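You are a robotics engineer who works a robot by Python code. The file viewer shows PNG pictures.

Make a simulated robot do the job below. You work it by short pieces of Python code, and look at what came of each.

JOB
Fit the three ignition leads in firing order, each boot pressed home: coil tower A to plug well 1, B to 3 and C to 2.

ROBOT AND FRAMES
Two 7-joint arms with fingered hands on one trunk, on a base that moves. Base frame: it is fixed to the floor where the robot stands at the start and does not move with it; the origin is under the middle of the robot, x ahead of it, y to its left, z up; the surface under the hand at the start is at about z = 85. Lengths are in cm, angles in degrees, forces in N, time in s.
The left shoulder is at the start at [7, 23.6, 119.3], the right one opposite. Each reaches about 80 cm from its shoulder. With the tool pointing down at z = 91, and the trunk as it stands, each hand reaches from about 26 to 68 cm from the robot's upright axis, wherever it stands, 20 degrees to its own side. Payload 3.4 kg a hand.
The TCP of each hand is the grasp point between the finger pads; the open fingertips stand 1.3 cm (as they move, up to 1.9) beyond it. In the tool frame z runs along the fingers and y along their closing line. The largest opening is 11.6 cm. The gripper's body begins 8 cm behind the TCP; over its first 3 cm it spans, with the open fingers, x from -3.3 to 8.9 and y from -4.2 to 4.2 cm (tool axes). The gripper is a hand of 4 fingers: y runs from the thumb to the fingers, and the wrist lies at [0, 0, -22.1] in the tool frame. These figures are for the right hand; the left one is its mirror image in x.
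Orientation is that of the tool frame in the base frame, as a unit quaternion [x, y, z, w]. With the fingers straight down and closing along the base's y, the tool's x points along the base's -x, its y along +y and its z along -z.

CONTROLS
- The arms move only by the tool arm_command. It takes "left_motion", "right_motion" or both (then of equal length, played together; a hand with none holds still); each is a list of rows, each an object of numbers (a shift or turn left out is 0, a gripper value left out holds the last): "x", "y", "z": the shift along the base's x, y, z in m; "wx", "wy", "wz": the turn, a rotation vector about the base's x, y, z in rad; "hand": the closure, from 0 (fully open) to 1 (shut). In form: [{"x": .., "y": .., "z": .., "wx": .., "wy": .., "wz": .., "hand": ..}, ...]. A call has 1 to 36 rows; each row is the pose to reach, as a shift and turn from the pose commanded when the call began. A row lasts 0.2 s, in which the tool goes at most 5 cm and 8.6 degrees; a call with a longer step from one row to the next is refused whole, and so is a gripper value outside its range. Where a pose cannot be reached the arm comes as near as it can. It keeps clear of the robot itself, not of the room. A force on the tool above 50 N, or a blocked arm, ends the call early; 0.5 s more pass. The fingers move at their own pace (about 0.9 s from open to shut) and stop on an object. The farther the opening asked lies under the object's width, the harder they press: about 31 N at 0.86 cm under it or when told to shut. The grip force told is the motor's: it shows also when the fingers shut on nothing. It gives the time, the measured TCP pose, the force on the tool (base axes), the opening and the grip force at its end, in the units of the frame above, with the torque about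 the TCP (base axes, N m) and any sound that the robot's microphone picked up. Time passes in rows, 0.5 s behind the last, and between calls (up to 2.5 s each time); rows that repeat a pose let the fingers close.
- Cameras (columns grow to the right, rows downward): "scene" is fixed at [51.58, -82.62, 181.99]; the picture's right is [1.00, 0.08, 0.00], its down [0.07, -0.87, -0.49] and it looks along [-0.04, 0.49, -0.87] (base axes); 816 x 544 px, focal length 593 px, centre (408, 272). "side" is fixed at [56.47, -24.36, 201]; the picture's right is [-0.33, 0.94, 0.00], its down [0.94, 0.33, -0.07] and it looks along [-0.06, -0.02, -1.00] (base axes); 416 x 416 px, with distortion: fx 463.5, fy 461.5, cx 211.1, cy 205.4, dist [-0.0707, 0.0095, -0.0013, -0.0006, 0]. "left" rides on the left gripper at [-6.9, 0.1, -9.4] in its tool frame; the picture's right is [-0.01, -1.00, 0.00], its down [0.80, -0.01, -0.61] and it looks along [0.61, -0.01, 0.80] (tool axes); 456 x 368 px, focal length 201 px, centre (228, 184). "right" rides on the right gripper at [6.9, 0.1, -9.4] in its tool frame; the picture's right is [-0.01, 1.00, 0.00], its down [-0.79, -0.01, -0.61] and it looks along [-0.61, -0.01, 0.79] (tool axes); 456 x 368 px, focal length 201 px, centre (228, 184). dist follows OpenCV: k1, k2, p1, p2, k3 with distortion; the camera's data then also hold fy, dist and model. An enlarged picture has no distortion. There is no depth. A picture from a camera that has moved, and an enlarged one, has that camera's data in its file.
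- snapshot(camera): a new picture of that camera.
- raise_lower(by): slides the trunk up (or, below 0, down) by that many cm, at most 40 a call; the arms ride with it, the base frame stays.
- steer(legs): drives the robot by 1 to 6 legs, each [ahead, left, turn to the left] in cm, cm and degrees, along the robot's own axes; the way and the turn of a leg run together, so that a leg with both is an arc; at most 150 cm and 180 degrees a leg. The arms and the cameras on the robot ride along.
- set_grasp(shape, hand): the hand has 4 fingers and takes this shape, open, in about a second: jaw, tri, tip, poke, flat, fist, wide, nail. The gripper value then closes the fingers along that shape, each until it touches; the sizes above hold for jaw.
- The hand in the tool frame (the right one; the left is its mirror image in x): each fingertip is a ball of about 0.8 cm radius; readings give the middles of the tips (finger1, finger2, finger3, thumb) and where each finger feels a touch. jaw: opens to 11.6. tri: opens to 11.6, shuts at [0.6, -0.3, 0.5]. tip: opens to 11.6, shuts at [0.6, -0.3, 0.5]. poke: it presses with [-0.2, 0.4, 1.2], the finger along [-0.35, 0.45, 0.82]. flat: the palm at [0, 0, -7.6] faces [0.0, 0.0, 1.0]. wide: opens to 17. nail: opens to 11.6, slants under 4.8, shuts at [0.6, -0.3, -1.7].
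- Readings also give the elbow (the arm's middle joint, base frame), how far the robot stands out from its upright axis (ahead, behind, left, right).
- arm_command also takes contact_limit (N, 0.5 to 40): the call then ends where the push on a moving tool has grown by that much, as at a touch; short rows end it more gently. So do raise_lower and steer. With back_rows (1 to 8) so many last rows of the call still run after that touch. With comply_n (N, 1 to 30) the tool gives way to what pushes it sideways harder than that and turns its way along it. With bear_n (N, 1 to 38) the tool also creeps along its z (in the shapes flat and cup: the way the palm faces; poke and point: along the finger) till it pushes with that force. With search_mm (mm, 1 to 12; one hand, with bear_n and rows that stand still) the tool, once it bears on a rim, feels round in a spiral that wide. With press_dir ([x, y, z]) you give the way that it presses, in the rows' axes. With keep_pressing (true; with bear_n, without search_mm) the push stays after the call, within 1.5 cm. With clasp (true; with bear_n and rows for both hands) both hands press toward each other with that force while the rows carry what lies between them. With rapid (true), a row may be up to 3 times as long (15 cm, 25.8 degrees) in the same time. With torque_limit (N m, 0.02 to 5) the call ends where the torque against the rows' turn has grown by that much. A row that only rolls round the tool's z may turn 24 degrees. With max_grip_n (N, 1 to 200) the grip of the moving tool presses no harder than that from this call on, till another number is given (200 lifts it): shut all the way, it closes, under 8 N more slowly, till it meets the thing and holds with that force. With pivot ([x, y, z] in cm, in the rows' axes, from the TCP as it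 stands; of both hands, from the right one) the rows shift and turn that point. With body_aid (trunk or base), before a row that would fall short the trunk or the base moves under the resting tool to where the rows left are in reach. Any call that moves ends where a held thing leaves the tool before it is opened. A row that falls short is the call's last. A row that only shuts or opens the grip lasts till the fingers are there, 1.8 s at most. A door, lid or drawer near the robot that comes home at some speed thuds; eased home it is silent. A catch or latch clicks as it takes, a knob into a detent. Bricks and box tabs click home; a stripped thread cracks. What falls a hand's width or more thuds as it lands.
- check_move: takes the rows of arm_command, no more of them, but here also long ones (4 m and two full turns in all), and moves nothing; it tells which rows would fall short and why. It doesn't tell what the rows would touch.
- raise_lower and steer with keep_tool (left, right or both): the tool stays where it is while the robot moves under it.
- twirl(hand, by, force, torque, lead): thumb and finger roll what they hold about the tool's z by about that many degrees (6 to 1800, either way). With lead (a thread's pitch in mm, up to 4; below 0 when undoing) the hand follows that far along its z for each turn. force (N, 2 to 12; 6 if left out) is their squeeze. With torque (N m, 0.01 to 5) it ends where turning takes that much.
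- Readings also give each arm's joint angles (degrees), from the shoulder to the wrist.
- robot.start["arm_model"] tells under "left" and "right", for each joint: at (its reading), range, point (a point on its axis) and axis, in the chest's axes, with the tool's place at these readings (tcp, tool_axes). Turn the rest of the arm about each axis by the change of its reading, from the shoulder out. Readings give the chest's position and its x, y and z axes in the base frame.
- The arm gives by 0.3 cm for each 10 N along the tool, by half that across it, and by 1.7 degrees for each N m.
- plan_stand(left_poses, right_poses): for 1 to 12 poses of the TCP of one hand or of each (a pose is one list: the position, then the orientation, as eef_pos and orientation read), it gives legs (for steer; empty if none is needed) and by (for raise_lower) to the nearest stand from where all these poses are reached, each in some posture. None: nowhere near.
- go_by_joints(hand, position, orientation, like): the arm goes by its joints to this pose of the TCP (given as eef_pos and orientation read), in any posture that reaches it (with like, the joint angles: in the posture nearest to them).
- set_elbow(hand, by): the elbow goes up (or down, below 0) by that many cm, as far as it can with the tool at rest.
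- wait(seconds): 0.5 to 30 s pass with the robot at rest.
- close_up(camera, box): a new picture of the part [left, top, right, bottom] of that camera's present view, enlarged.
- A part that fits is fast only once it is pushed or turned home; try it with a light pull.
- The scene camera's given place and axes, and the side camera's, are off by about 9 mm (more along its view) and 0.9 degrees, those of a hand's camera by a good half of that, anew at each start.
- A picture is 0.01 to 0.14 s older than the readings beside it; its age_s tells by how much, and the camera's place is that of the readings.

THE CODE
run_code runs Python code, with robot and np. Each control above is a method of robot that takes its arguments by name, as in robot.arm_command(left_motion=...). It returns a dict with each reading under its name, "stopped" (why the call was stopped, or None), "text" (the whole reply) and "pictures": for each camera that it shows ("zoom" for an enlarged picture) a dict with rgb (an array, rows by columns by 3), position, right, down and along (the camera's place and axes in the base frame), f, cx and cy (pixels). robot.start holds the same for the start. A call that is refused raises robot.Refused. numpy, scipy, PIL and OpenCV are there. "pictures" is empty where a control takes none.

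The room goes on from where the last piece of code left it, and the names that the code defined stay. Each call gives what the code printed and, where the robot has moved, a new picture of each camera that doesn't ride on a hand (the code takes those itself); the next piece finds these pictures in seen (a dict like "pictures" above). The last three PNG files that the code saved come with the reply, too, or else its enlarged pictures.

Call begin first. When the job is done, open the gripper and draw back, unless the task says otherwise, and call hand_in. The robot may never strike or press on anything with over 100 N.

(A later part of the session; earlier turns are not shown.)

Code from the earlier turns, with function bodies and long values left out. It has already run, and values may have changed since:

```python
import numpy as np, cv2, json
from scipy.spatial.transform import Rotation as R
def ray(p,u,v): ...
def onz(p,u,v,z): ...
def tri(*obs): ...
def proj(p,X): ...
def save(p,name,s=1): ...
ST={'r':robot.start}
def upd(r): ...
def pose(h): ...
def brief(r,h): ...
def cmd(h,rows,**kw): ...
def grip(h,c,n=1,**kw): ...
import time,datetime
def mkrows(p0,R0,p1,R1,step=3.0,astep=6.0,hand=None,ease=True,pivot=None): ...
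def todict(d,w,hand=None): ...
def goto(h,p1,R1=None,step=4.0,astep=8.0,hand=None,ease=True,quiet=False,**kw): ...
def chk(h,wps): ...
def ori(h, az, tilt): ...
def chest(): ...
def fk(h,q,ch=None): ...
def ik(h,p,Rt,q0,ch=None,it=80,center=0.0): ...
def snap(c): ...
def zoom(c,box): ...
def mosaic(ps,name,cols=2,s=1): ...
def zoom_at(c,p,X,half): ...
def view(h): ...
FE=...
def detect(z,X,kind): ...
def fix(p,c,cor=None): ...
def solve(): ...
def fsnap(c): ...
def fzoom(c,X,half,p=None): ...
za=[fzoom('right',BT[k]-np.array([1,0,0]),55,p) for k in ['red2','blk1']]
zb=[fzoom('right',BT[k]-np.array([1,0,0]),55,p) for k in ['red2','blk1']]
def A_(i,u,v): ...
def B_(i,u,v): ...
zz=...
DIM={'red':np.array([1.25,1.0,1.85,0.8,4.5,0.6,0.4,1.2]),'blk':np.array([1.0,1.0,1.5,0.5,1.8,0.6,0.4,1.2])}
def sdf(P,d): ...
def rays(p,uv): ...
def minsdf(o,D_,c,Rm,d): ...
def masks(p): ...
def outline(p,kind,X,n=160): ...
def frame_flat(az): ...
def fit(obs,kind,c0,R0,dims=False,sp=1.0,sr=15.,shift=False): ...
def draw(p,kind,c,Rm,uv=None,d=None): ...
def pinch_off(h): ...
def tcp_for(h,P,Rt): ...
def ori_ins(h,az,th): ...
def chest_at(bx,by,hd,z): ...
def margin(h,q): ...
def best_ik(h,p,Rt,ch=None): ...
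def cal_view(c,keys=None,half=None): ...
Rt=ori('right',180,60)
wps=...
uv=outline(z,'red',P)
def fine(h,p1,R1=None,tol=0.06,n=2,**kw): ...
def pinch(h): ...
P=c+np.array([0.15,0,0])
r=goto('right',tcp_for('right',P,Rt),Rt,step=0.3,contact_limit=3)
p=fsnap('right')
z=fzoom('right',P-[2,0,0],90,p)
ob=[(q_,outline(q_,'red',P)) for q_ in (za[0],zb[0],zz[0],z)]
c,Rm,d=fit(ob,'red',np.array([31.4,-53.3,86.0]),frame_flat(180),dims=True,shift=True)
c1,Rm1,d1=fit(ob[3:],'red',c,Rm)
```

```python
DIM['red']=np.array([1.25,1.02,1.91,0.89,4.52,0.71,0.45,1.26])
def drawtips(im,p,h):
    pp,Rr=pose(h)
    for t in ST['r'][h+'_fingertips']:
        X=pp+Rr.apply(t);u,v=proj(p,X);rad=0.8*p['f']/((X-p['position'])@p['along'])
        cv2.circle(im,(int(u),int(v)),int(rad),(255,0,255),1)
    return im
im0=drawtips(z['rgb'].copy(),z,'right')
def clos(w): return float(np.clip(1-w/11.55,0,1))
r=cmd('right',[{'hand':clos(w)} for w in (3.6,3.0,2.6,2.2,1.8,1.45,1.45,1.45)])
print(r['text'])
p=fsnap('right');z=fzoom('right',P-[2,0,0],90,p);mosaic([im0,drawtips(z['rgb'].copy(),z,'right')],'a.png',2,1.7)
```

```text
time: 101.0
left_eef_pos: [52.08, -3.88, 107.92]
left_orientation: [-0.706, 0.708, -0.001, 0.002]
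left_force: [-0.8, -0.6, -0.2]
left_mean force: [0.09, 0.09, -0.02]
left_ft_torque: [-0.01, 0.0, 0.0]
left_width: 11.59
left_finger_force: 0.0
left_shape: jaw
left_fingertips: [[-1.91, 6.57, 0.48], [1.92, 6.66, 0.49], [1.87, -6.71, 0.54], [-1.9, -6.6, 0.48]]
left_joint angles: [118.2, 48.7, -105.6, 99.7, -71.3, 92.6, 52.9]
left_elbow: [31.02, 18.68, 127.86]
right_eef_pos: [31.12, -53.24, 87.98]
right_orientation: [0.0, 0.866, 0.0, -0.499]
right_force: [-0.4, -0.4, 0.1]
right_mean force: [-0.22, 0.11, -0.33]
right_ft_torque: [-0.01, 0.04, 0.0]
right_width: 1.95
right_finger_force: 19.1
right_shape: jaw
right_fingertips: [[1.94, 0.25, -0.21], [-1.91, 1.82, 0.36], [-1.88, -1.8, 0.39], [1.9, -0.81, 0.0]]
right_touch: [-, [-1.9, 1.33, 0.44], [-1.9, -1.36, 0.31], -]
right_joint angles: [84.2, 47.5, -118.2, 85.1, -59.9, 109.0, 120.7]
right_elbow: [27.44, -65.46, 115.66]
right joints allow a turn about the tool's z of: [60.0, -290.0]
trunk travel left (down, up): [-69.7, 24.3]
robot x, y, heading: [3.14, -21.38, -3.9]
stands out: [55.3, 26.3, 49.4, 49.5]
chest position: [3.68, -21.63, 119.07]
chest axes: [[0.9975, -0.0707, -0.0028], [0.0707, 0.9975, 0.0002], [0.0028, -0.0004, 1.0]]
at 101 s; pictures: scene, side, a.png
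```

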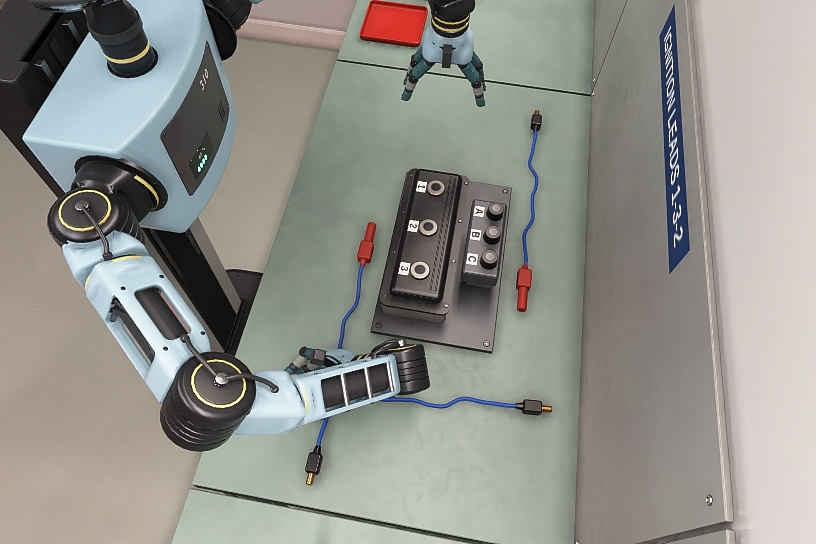

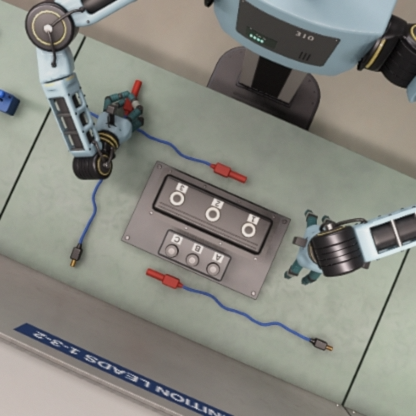

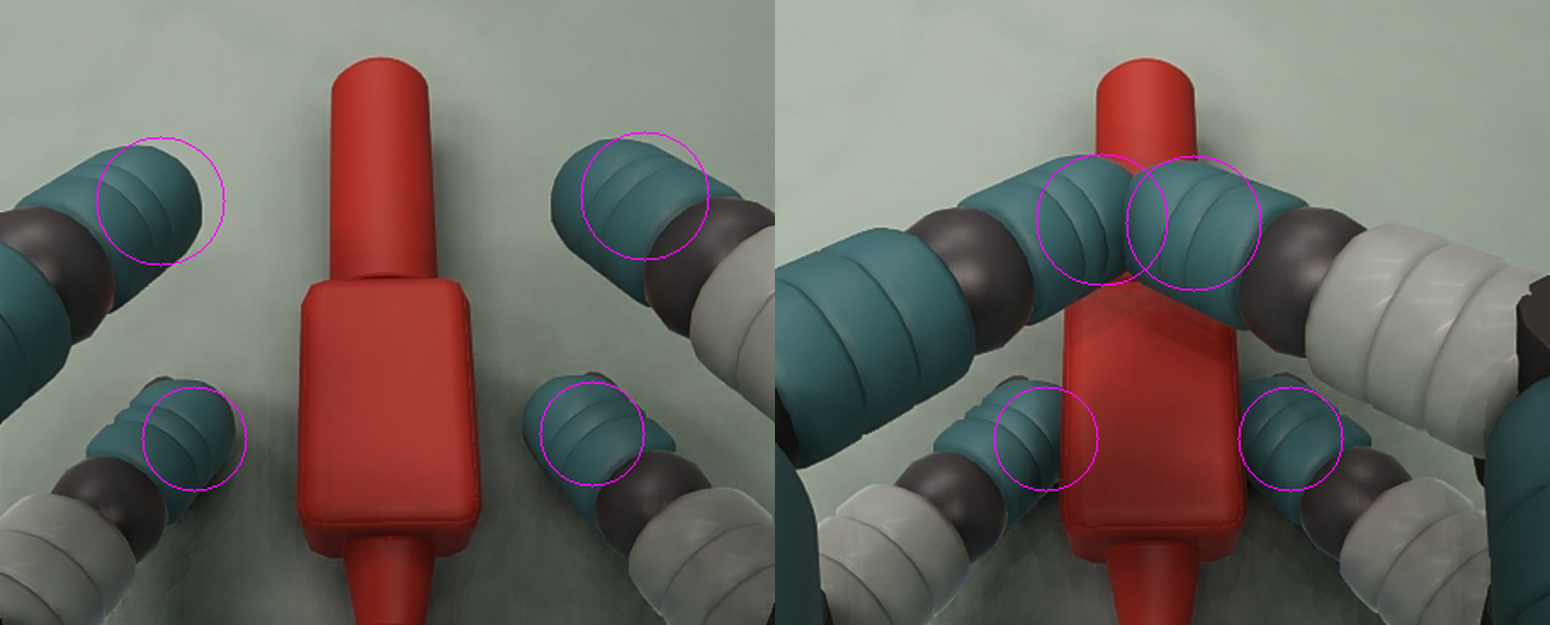

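```python
r=cmd('right',[{'hand':clos(1.1)}]*3);brief(r,'right');print(r['right_fingertips'],r['right_touch'])
def inhand(h,kind,c_t,R_t,half=90,**kw):
    pp,Rr=pose(h);c0=pp+Rr.apply(c_t);R0=Rr.as_matrix()@R_t
    z=fzoom(h,c0+R0[:,2]*2,half);uv=outline(z,kind,c0)
    return z,uv,c0,R0
pp,Rr=pose('right');CT=Rr.inv().apply(c-pp);RT=Rr.inv().as_matrix()@Rm
r=goto('right',pose('right')[0]+[1,0,5],Rt,step=1.5)
z,uv,c0,R0=inhand('right','red',CT,RT)
mosaic([draw(z,'red',c0,R0,uv),fzoom('side',c0+[10,0,0],70)],'a.png',2,1.7)
```

```text
t=106.6 right pos [ 31.12 -53.23  87.98] q [0.0, 0.866, 0.0, -0.499] F [0.2, 0.0, 0.0] T [-0.02, 0.03, 0.01] w 1.97 gf 31.1 stop: None
[[1.89, 0.21, -0.29], [-1.91, 1.74, 0.44], [-1.88, -1.8, 0.39], [1.9, -0.81, 0.0]] [None, [-1.88, 1.3, 0.46], [-2.0, -1.34, 0.46], None]
t=108.3 right pos [ 32.11 -53.3   92.89] q [0.0, 0.866, 0.001, -0.499] F [-0.3, -0.4, -0.9] T [-0.01, 0.02, 0.03] w 1.97 gf 30.6 stop: None
   err [-0.01 -0.07 -0.09] 0.2 deg joints [89.6, 49.8, -115.9, 88.3, -57.0, 114.6, 123.9]
at 109 s; pictures: scene, side, a.png
```

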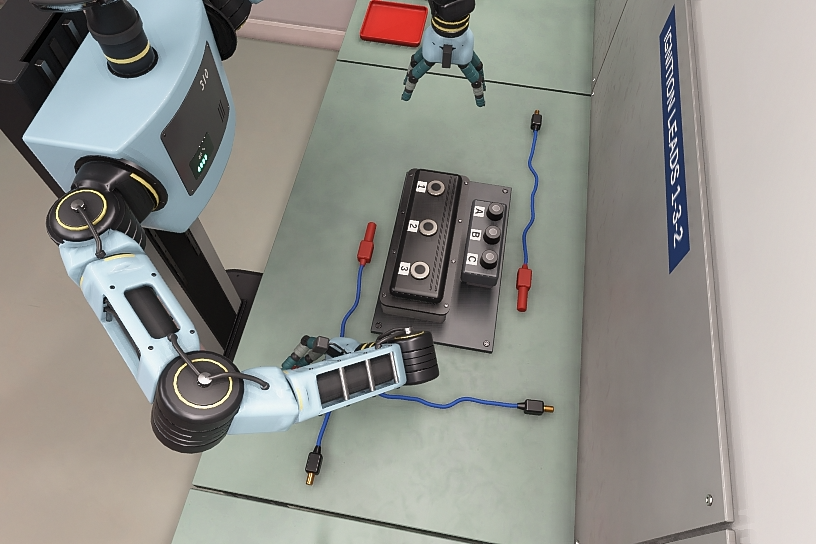

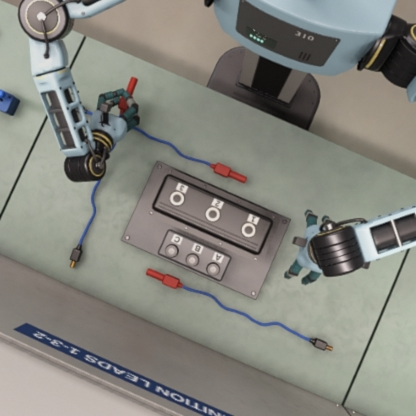

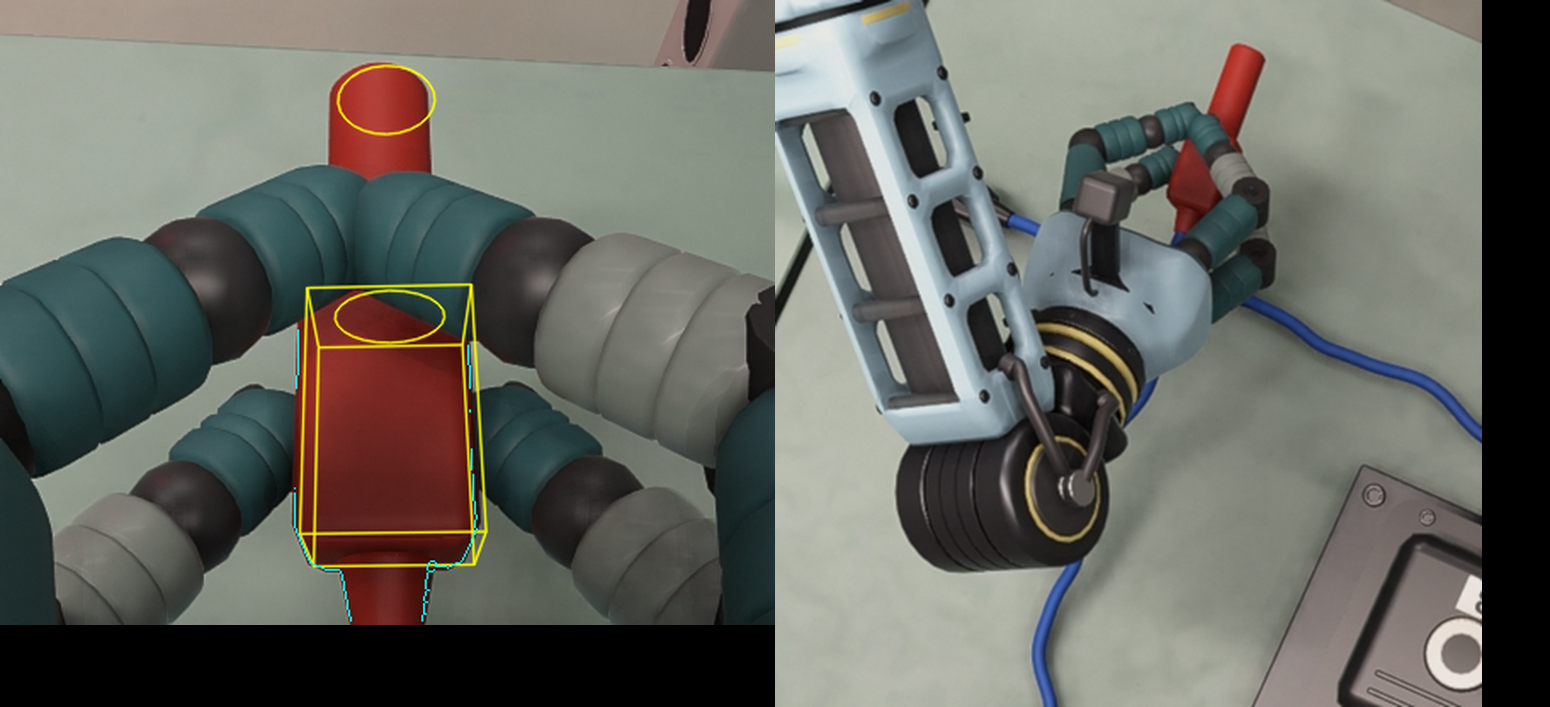

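```python
h='right'
def W(P,az,tilt,h='right'):
    Rt=ori(h,az,tilt);return tcp_for(h,P,Rt),Rt
wps=[W([39,-52,95],180,35),W([45,-51,98],185,0),W([48,-49,101],195,-30),W([49,-44,104],195,-30),W([50.8,-33.4,103],195,-30),W([50.8,-33.4,96.5],195,-30)]
print(chk('right',wps)['text'])
q=ST['r']['right_joint angles']
for p_,R_ in wps:
    q,ep,ea,pts=ik('right',p_,R_,q,center=0.1);print(q.round(),round(ep,2),round(ea,2),pts[3],pts[5])
```

```text
every row is in reach
right fingertips at the last pose, as now bent (base frame): [[47.1, -34.1, 95.3], [50.3, -31.7, 96.6], [51.2, -35.1, 96.6], [47.5, -35.0, 95.1]]
[ 102.   55. -113.   98.  -64.  104.  127.] 0.0 0.0 [ 25.12 -67.42 121.82] [ 50.41 -52.01 114.59]
[ 98.  68. -96. 118. -87.  90. 130.] 0.0 0.0 [ 19.68 -70.67 120.53] [ 43.11 -51.17 120.59]
[  82.   84.  -80.  135. -107.   66.  126.] 0.0 0.0 [ 12.79 -72.66 118.77] [ 35.51 -52.35 119.62]
[  82.   72.  -74.  134. -106.   76.  134.] 0.0 0.0 [ 18.13 -71.32 118.43] [ 36.51 -47.35 122.62]
[  82.   47.  -77.  127. -116.   84.  150.] 0.0 0.0 [ 27.97 -65.06 117.01] [ 38.31 -36.75 121.62]
[  66.   47.  -74.  127. -129.   82.  148.] 0.0 0.0 [ 26.81 -64.74 111.36] [ 38.31 -36.75 115.12]
at 111 s; pictures: scene, side
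```

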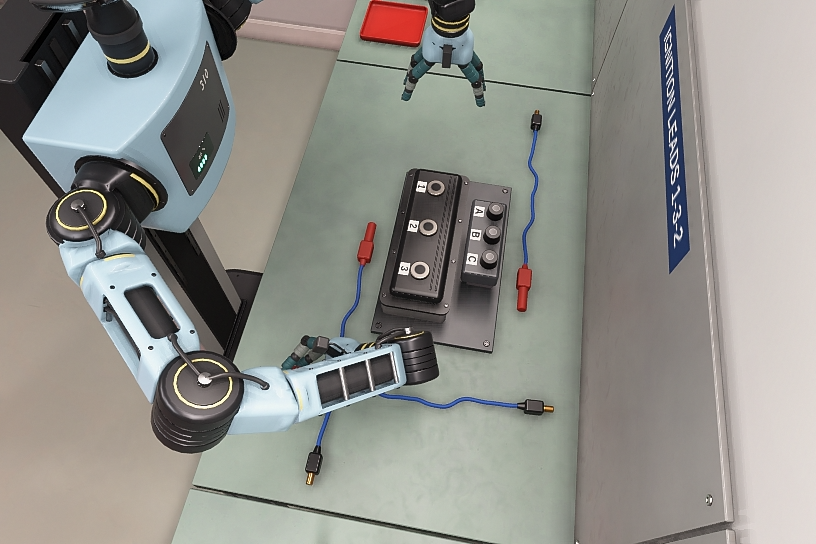

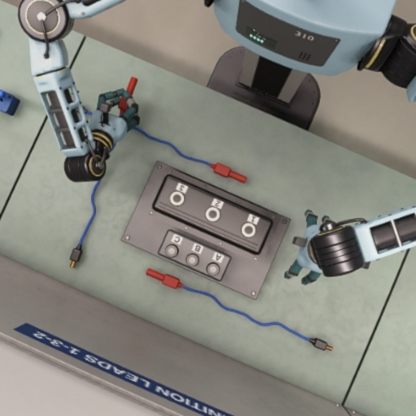

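```python
for w in [W([36,-52.5,96],180,35),W([42,-51,100],185,0),W([47,-48,102.5],195,-30)]:
    r=goto('right',*w,step=2.5,astep=6)
z,uv,c0,R0=inhand('right','red',CT,RT)
mosaic([draw(z,'red',c0,R0,uv),fsnap('left')],'a.png',2,1.7)
```

```text
t=114.6 right pos [ 34.62 -52.4   97.62] q [0.0, 0.953, 0.001, -0.302] F [-0.4, 0.1, -0.4] T [-0.02, 0.03, -0.01] w 1.97 gf 31.0 stop: None
   err [-0.08  0.1   0.16] 0.2 deg joints [101.3, 61.2, -109.2, 106.4, -64.7, 106.6, 131.2]
t=116.9 right pos [ 40.07 -51.2  100.26] q [-0.043, 0.999, 0.0, 0.0] F [-0.5, 0.0, -0.9] T [-0.01, 0.05, -0.03] w 1.97 gf 31.0 stop: None
   err [-0.04 -0.03 -0.19] 0.1 deg joints [109.8, 72.7, -104.2, 124.9, -82.7, 90.4, 132.6]
t=119.2 right pos [ 45.31 -48.49 101.9 ] q [-0.127, 0.958, 0.036, 0.256] F [-0.1, 0.7, -0.6] T [0.03, 0.08, -0.02] w 1.97 gf 30.6 stop: None
   err [ 0.12 -0.01 -0.04] 0.3 deg joints [106.7, 82.7, -102.0, 137.4, -103.5, 67.4, 128.9]
at 120 s; pictures: scene, side, a.png
```

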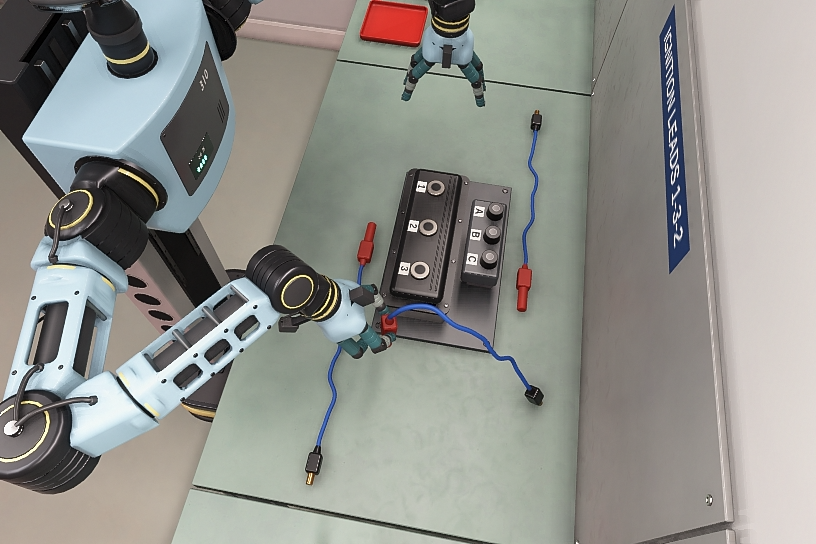

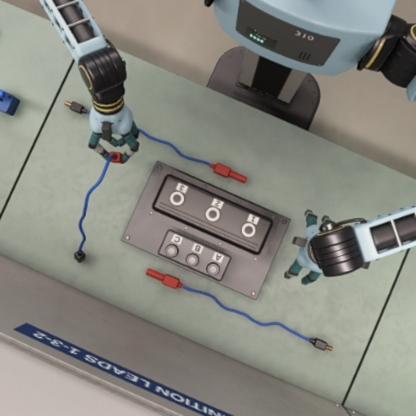

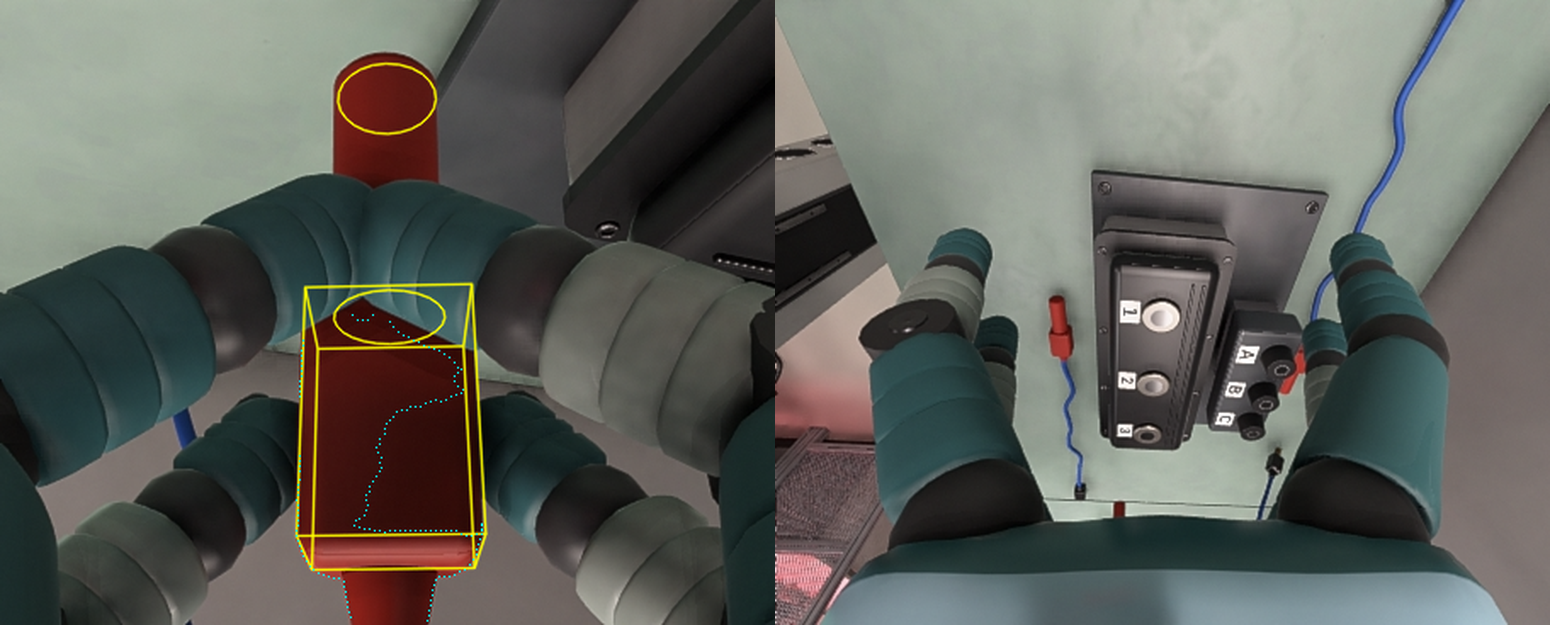

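```python
r=goto('right',*W([49,-43,104],195,-30),step=2.5,astep=6)
r=goto('right',*W([50.8,-33.4,103],195,-30),step=2.5,astep=6)
print(chk('left',[([55,-13,101],ori('left',80,-25))])['text'])
goto('left',[55,-13,101],ori('left',80,-25))
def outline(p,kind,X,n=200,c=None,Rm=None):
    im=cv2.GaussianBlur(np.ascontiguousarray(p['rgb']),(0,0),0.8).astype(float);r,g,b=im[...,0],im[...,1],im[...,2]
    m=masks(p)
    M=((r>1.7*g+3)&(r>1.7*b+3)&(g<1.5*b+8)) if kind=='red' else ((r>1.15*g)&(g>1.35*b)&(r>40))
    M=cv2.morphologyEx(M.astype(np.uint8),cv2.MORPH_CLOSE,np.ones((5,5)))
    cs,_=cv2.findContours(M,cv2.RETR_EXTERNAL,cv2.CHAIN_APPROX_NONE)
    cs=[c_[:,0] for c_ in cs if len(c_)>40]
    if not cs:return np.zeros((0,2))
    c=np.concatenate(cs)
    H,W_=M.shape;bad=cv2.dilate(m['teal'].astype(np.uint8),np.ones((11,11)))
    c=c[(c[:,0]>1)&(c[:,0]<W_-2)&(c[:,1]>1)&(c[:,1]<H-2)];c=c[bad[c[:,1],c[:,0]]==0]
    D_=rays(p,c+.5);v=np.array(X)-p['position'];dd=np.linalg.norm(np.cross(D_,v),axis=1)
    c=c[dd<7.5]
    return c[::max(1,len(c)//n)]+0.5
z,uv,c0,R0=inhand('right','red',CT,RT,half=110)
zl=fzoom('left',c0+R0[:,2]*3,70);zs=fzoom('scene',c0+R0[:,2]*3,70)
mosaic([draw(z,'red',c0,R0,uv),draw(zl,'red',c0,R0,outline(zl,'red',c0)),draw(zs,'red',c0,R0,outline(zs,'red',c0)),fsnap('left')],'a.png',2,1.3)
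```

```text
t=123.0 right pos [ 47.07 -43.44 103.5 ] q [-0.125, 0.958, 0.034, 0.257] F [-0.1, 0.4, -0.8] T [-0.01, 0.06, 0.0] w 1.97 gf 31.2 stop: None
   err [-0.12  0.04  0.06] 0.1 deg joints [108.4, 69.7, -101.3, 134.3, -103.6, 69.1, 139.2]
t=124.7 right pos [ 49.   -33.87 102.47] q [-0.125, 0.958, 0.033, 0.256] F [-0.2, 0.3, -0.1] T [-0.01, 0.05, -0.04] w 1.97 gf 31.8 stop: None
   err [0.01 0.01 0.03] 0.2 deg joints [104.7, 47.3, -100.4, 127.6, -109.3, 70.5, 156.2]
every row is in reach
left fingertips at the last pose, as now bent (base frame): [[48.6, -10.8, 99.7], [48.1, -14.2, 101.3], [61.1, -16.4, 101.2], [61.6, -13.0, 99.6]]
t=127.6 left pos [ 54.78 -13.34 100.89] q [-0.63, 0.746, -0.136, -0.166] F [0.8, 0.6, -0.3] T [0.01, 0.01, 0.03] w 11.59 gf 0.1 stop: None
   err [-0.22 -0.34 -0.11] 0.5 deg joints [99.5, 44.7, -99.9, 90.9, -63.2, 71.4, 35.9]
at 129 s; pictures: scene, side
```

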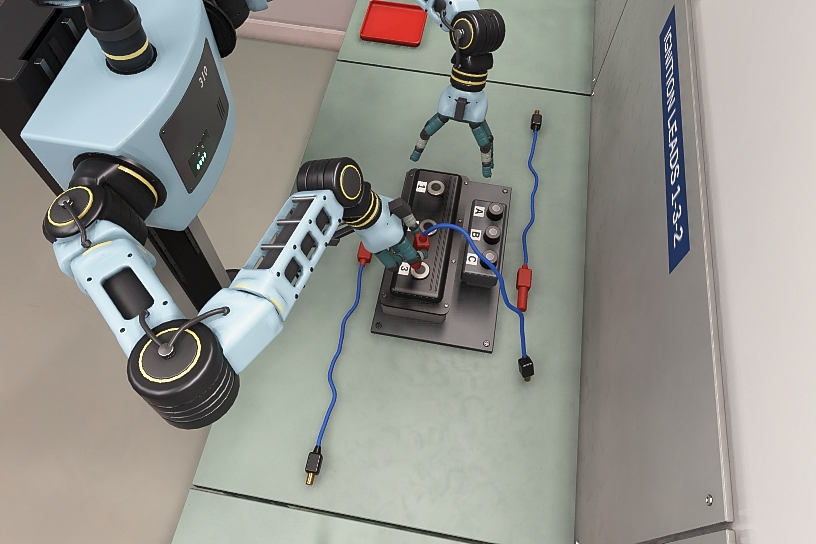

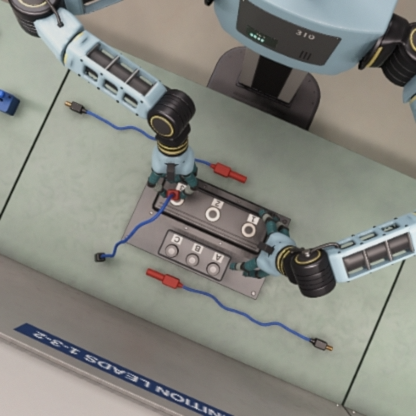

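View /workdir/runs/start0/a.png

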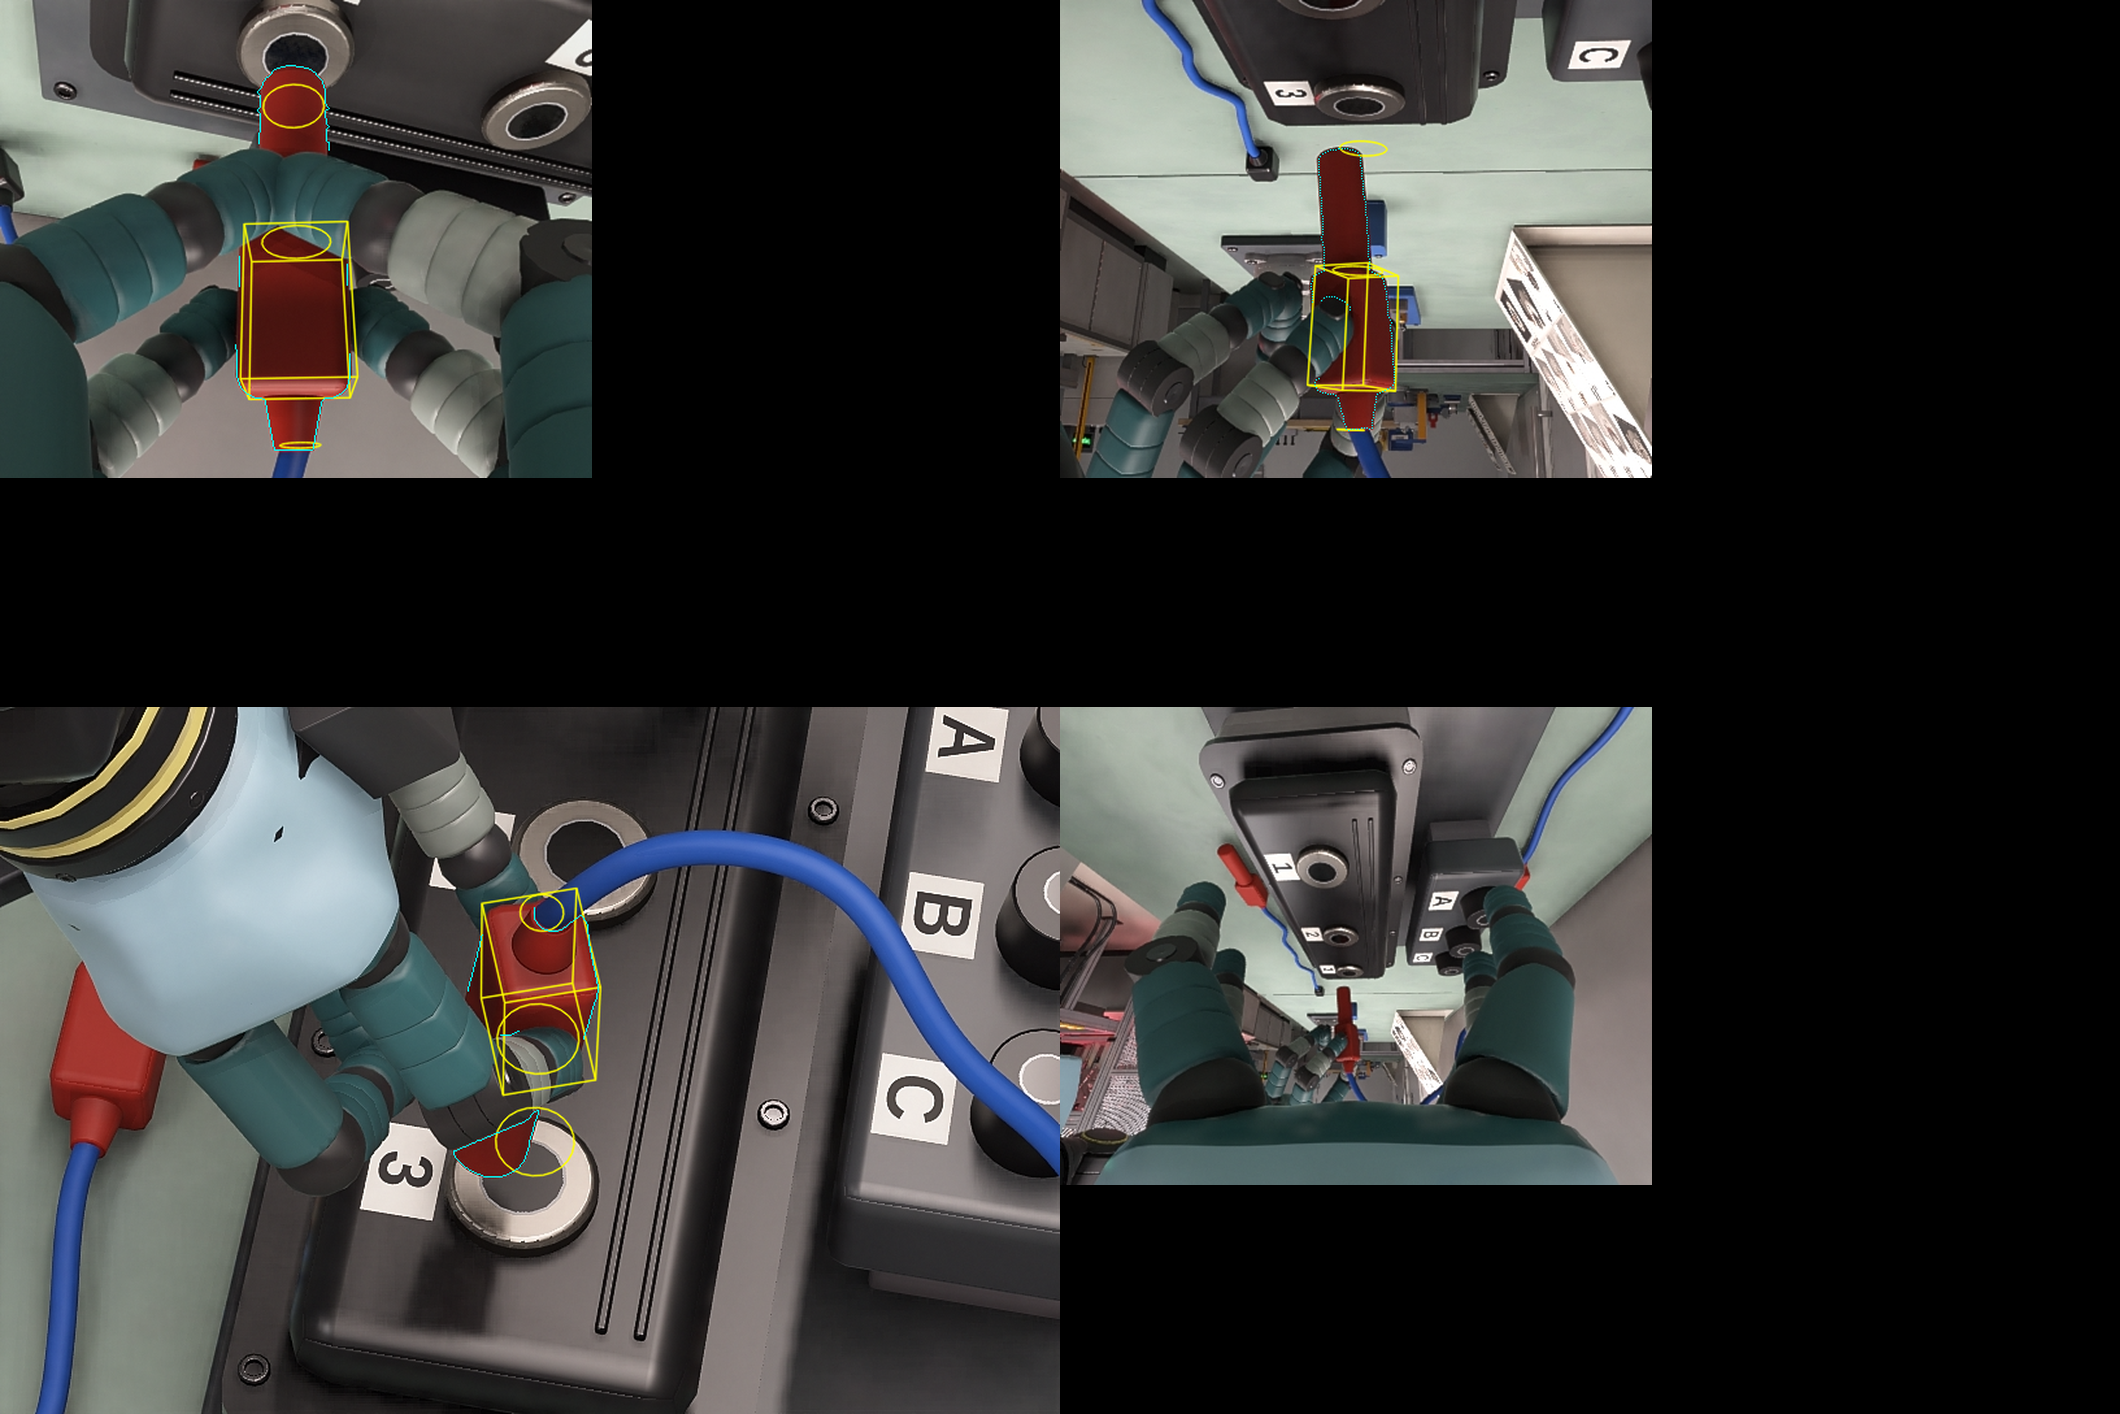

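```python
def anchor(z,key):
    # shift the camera so that the hole is seen exactly where FE has it
    X=FE[key];dd=detect(z,X,'w' if key[0]=='w' else 't')
    if dd is None:return z,None
    o,d=ray(z,dd[0],dd[1]);e=(X-o)-((X-o)@d)*d
    z=dict(z);z['position']=z['position']+e
    return z,e
def measure(h,kind,key,cams,show='a.png',half=None):
    global CT,RT
    pp,Rr=pose(h);c0=pp+Rr.apply(CT);R0=Rr.as_matrix()@RT
    ob=[]
    for cn in cams:
        p=fsnap(cn);mid=(c0-R0[:,2]*3+FE[key]-[0,0,1.5])/2;ext=np.linalg.norm(c0-R0[:,2]*3-FE[key])/2+2
        d=(mid-p['position'])@p['along'];H,W_=p['rgb'].shape[:2]
        hw=np.clip(ext*p['f']/d*W_/H*(0.9 if cn==h else 1),W_/12,W_/3.3)
        z=fzoom(cn,mid,hw,p);z,e=anchor(z,key);print('  ',cn,'anchor',e)
        ob.append((z,outline(z,kind,c0)))
    c,Rm,_=fit(ob,kind,c0,R0,shift=False)
    CT=Rr.inv().apply(c-pp);RT=Rr.inv().as_matrix()@Rm
    tip=c+Rm[:,2]*(DIM[kind][2]+DIM[kind][4])
    print('  tip-hole',tip-FE[key],'axis',Rm[:,2],'tilt %.1f'%np.degrees(np.arccos(-Rm[2,2])),'CT',CT,'axis in tool',RT[:,2])
    if show:mosaic([draw(z,kind,c,Rm,uv) for z,uv in ob],show,2,1.7)
    return c,Rm,tip
def aim(h,kind,key,above,lean=(0,0)):
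    pp,Rr=pose(h);ax=Rr.apply(RT[:,2]);want=np.array([lean[0],lean[1],-1.]);want/=np.linalg.norm(want)
    v=np.cross(ax,want);dR=R.from_rotvec(v/np.linalg.norm(v)*np.arctan2(np.linalg.norm(v),ax@want))
    R1=dR*Rr;tip_t=CT+RT[:,2]*(DIM[kind][2]+DIM[kind][4])
    return FE[key]+[0,0,above]-R1.apply(tip_t),R1
t0=time.time();measure('right','red','w3',['right','left'],show=None);print(time.time()-t0)
r=goto('right',*aim('right','red','w3',0.6),step=1.5,astep=5)
measure('right','red','w3',['right','left'])
```

```text
right anchor None
   left anchor [-0.02  0.    0.01]
  fit: med |e| 0.020 cm, inliers 0.86 
  tip-hole [-0.77 -0.31  1.86] axis [-0.11 -0.02 -0.99] tilt 6.3 CT [-1.72 -0.2   0.58] axis in tool [0.59 0.01 0.81]
18.57383441925049
t=133.9 right pos [ 49.26 -33.75 101.1 ] q [-0.126, 0.943, 0.031, 0.308] F [0.0, -0.3, 0.5] T [0.0, 0.04, 0.03] w 1.97 gf 30.8 stop: None
   err [ 0.14 -0.09  0.04] 0.4 deg joints [102.2, 48.2, -103.0, 131.7, -121.6, 68.8, 162.4]
   right anchor None
   left anchor None
  fit: med |e| 0.026 cm, inliers 0.72 
  tip-hole [ 0.01 -0.25  0.58] axis [-0.   -0.01 -1.  ] tilt 0.6 CT [-1.59 -0.26  0.55] axis in tool [0.59 0.01 0.8 ]
at 134 s; pictures: scene, side, a.png
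```

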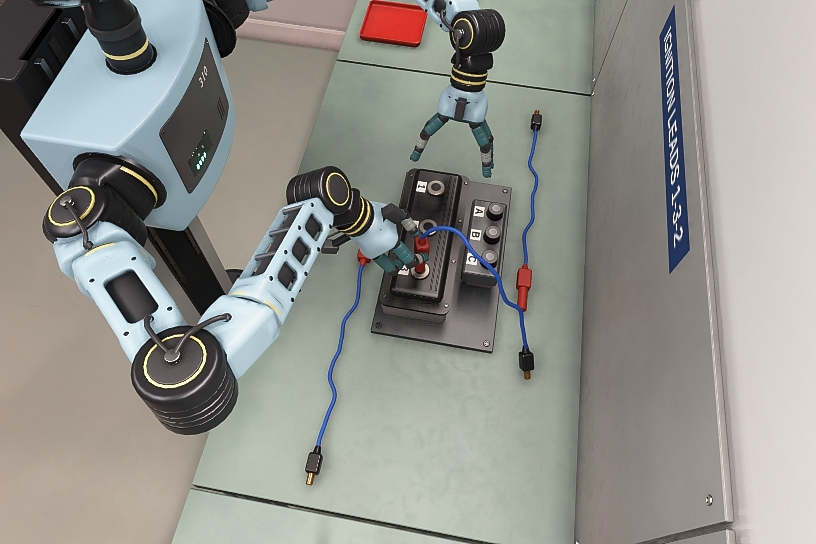

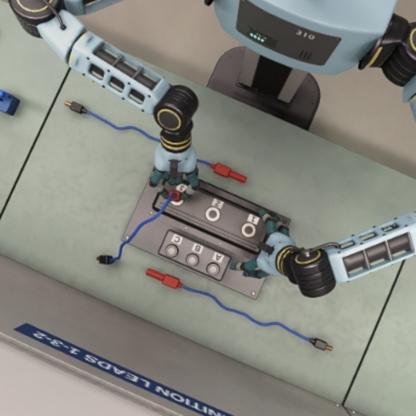

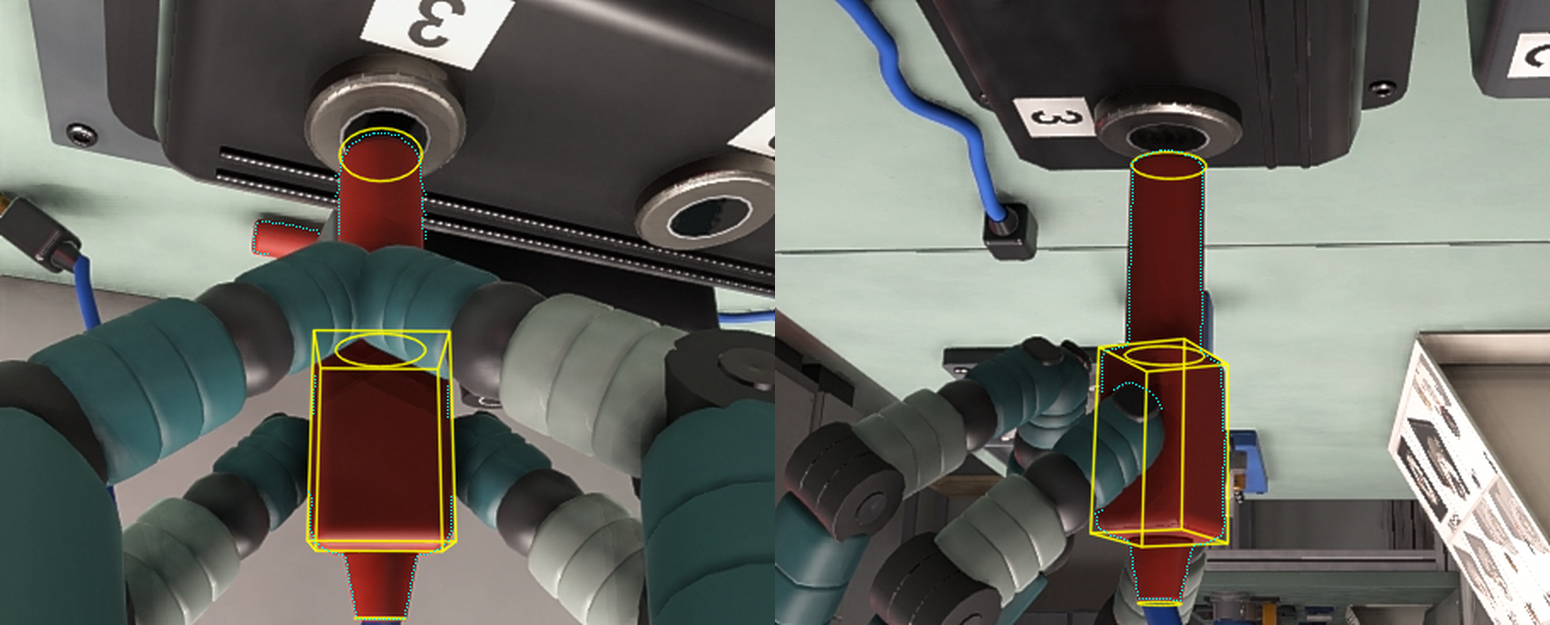

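```python
def rel(h,d,n=None,w=(0,0,0),step=0.3,hold=0,**kw):
    d=np.array(d,float);n=n or int(max(1,np.ceil(np.linalg.norm(d)/step)))
    rows=[todict(d*i/n,np.radians(w)*i/n) for i in range(1,n+1)];rows+=[rows[-1]]*hold
    r=cmd(h,rows,**kw);brief(r,h)
    for l in r['text'].split('\n'):
        if any(s in l.lower() for s in('sound','click','thud','heard','mean force: ','stopp')) and not l.startswith(('left_' if h=='right' else 'right_')):print('     ',l)
    return r
rel('right',[-0.02,0.1,0],n=1)
r=rel('right',[0,0,-2.2],step=0.2,hold=3,contact_limit=4)
def look(h,X,other=None,name='a.png',halfs=(110,60)):
    ps=[fzoom(h,X,halfs[0])]
    if other:ps.append(fzoom(other,X,halfs[1]))
    mosaic(ps,name,2,1.7);return ps
look('right',FE['w3']+[0,0,3],'left');print(pinch('right'))
```

```text
t=136.9 right pos [ 49.03 -33.58 101.07] q [-0.126, 0.942, 0.031, 0.308] F [0.1, 1.2, -1.1] T [0.01, 0.03, -0.02] w 1.97 gf 31.3 stop: None
t=139.9 right pos [ 49.26 -33.66  98.96] q [-0.127, 0.942, 0.031, 0.308] F [0.5, 0.4, -0.3] T [0.0, 0.05, -0.02] w 1.97 gf 31.1 stop: None
      right_mean force: [-0.39, -0.27, -0.62]
[ 51.   -33.18  99.71]
at 140 s; pictures: scene, side, a.png
```

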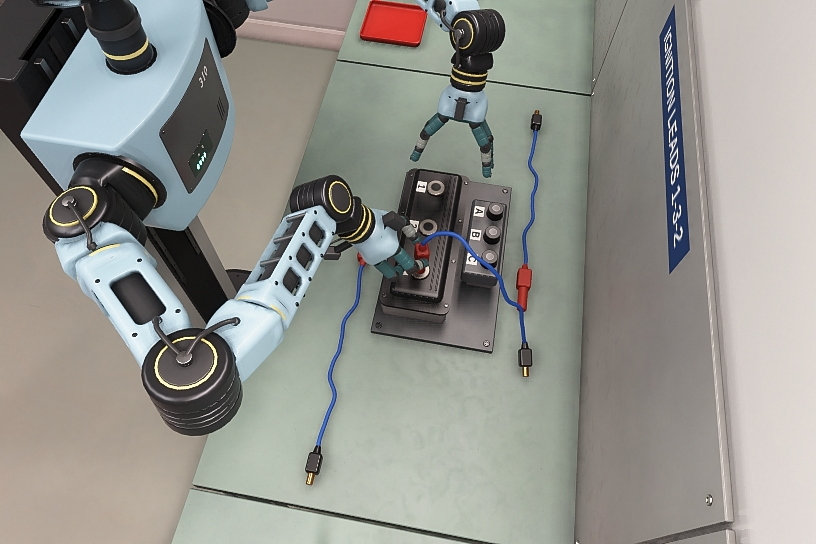

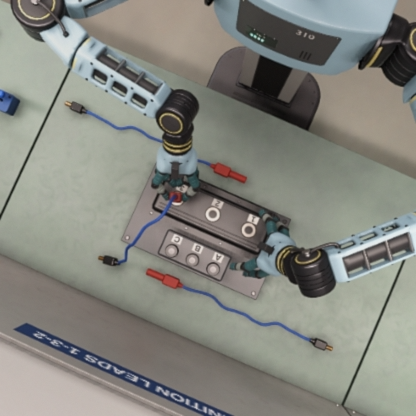

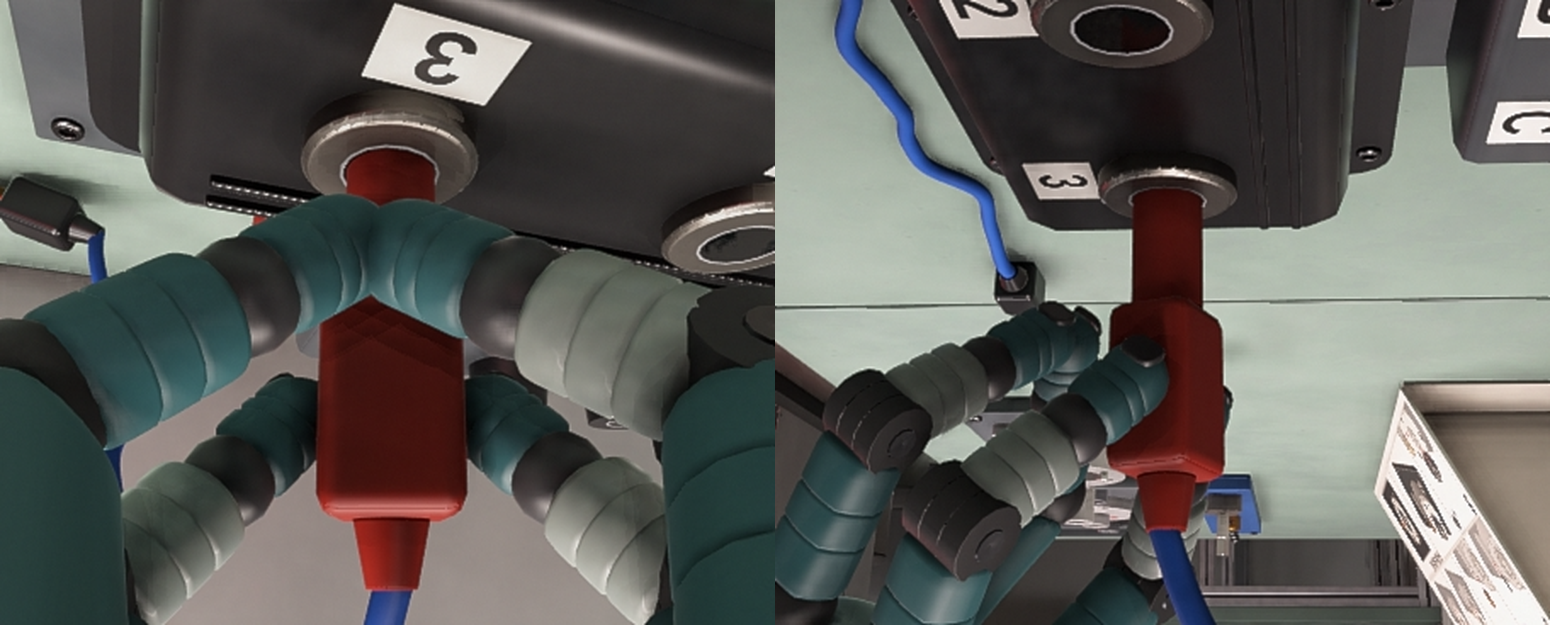

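```python
r=rel('right',[0,0,-3.2],step=0.2,hold=3,contact_limit=6)
print(r['right_touch'],r['right_fingertips'],pinch('right'))
look('right',FE['w3']+[0,0,2],'left',halfs=(110,45))
```

```text
t=144.0 right pos [ 49.1  -33.58  98.64] q [-0.127, 0.942, 0.031, 0.308] F [0.7, -0.1, 0.6] T [0.04, 0.02, 0.03] w 1.97 gf 31.0 stop: stopped in row 5 (right hand): the force on the tool changed by as much as was asked; the commanded pose now lies on the row's line, as far along as the tool got
      stopped in row 5 (right hand): the force on the tool changed by as much as was asked; the commanded pose now lies on the row's line, as far along as the tool got
[None, [-1.87, 1.21, 0.36], [-1.91, -1.42, 0.47], None] [[1.89, 0.21, -0.29], [-1.91, 1.74, 0.44], [-1.88, -1.8, 0.39], [1.9, -0.81, 0.0]] [ 50.84 -33.1   99.39]
at 144 s; pictures: scene, side, a.png
```

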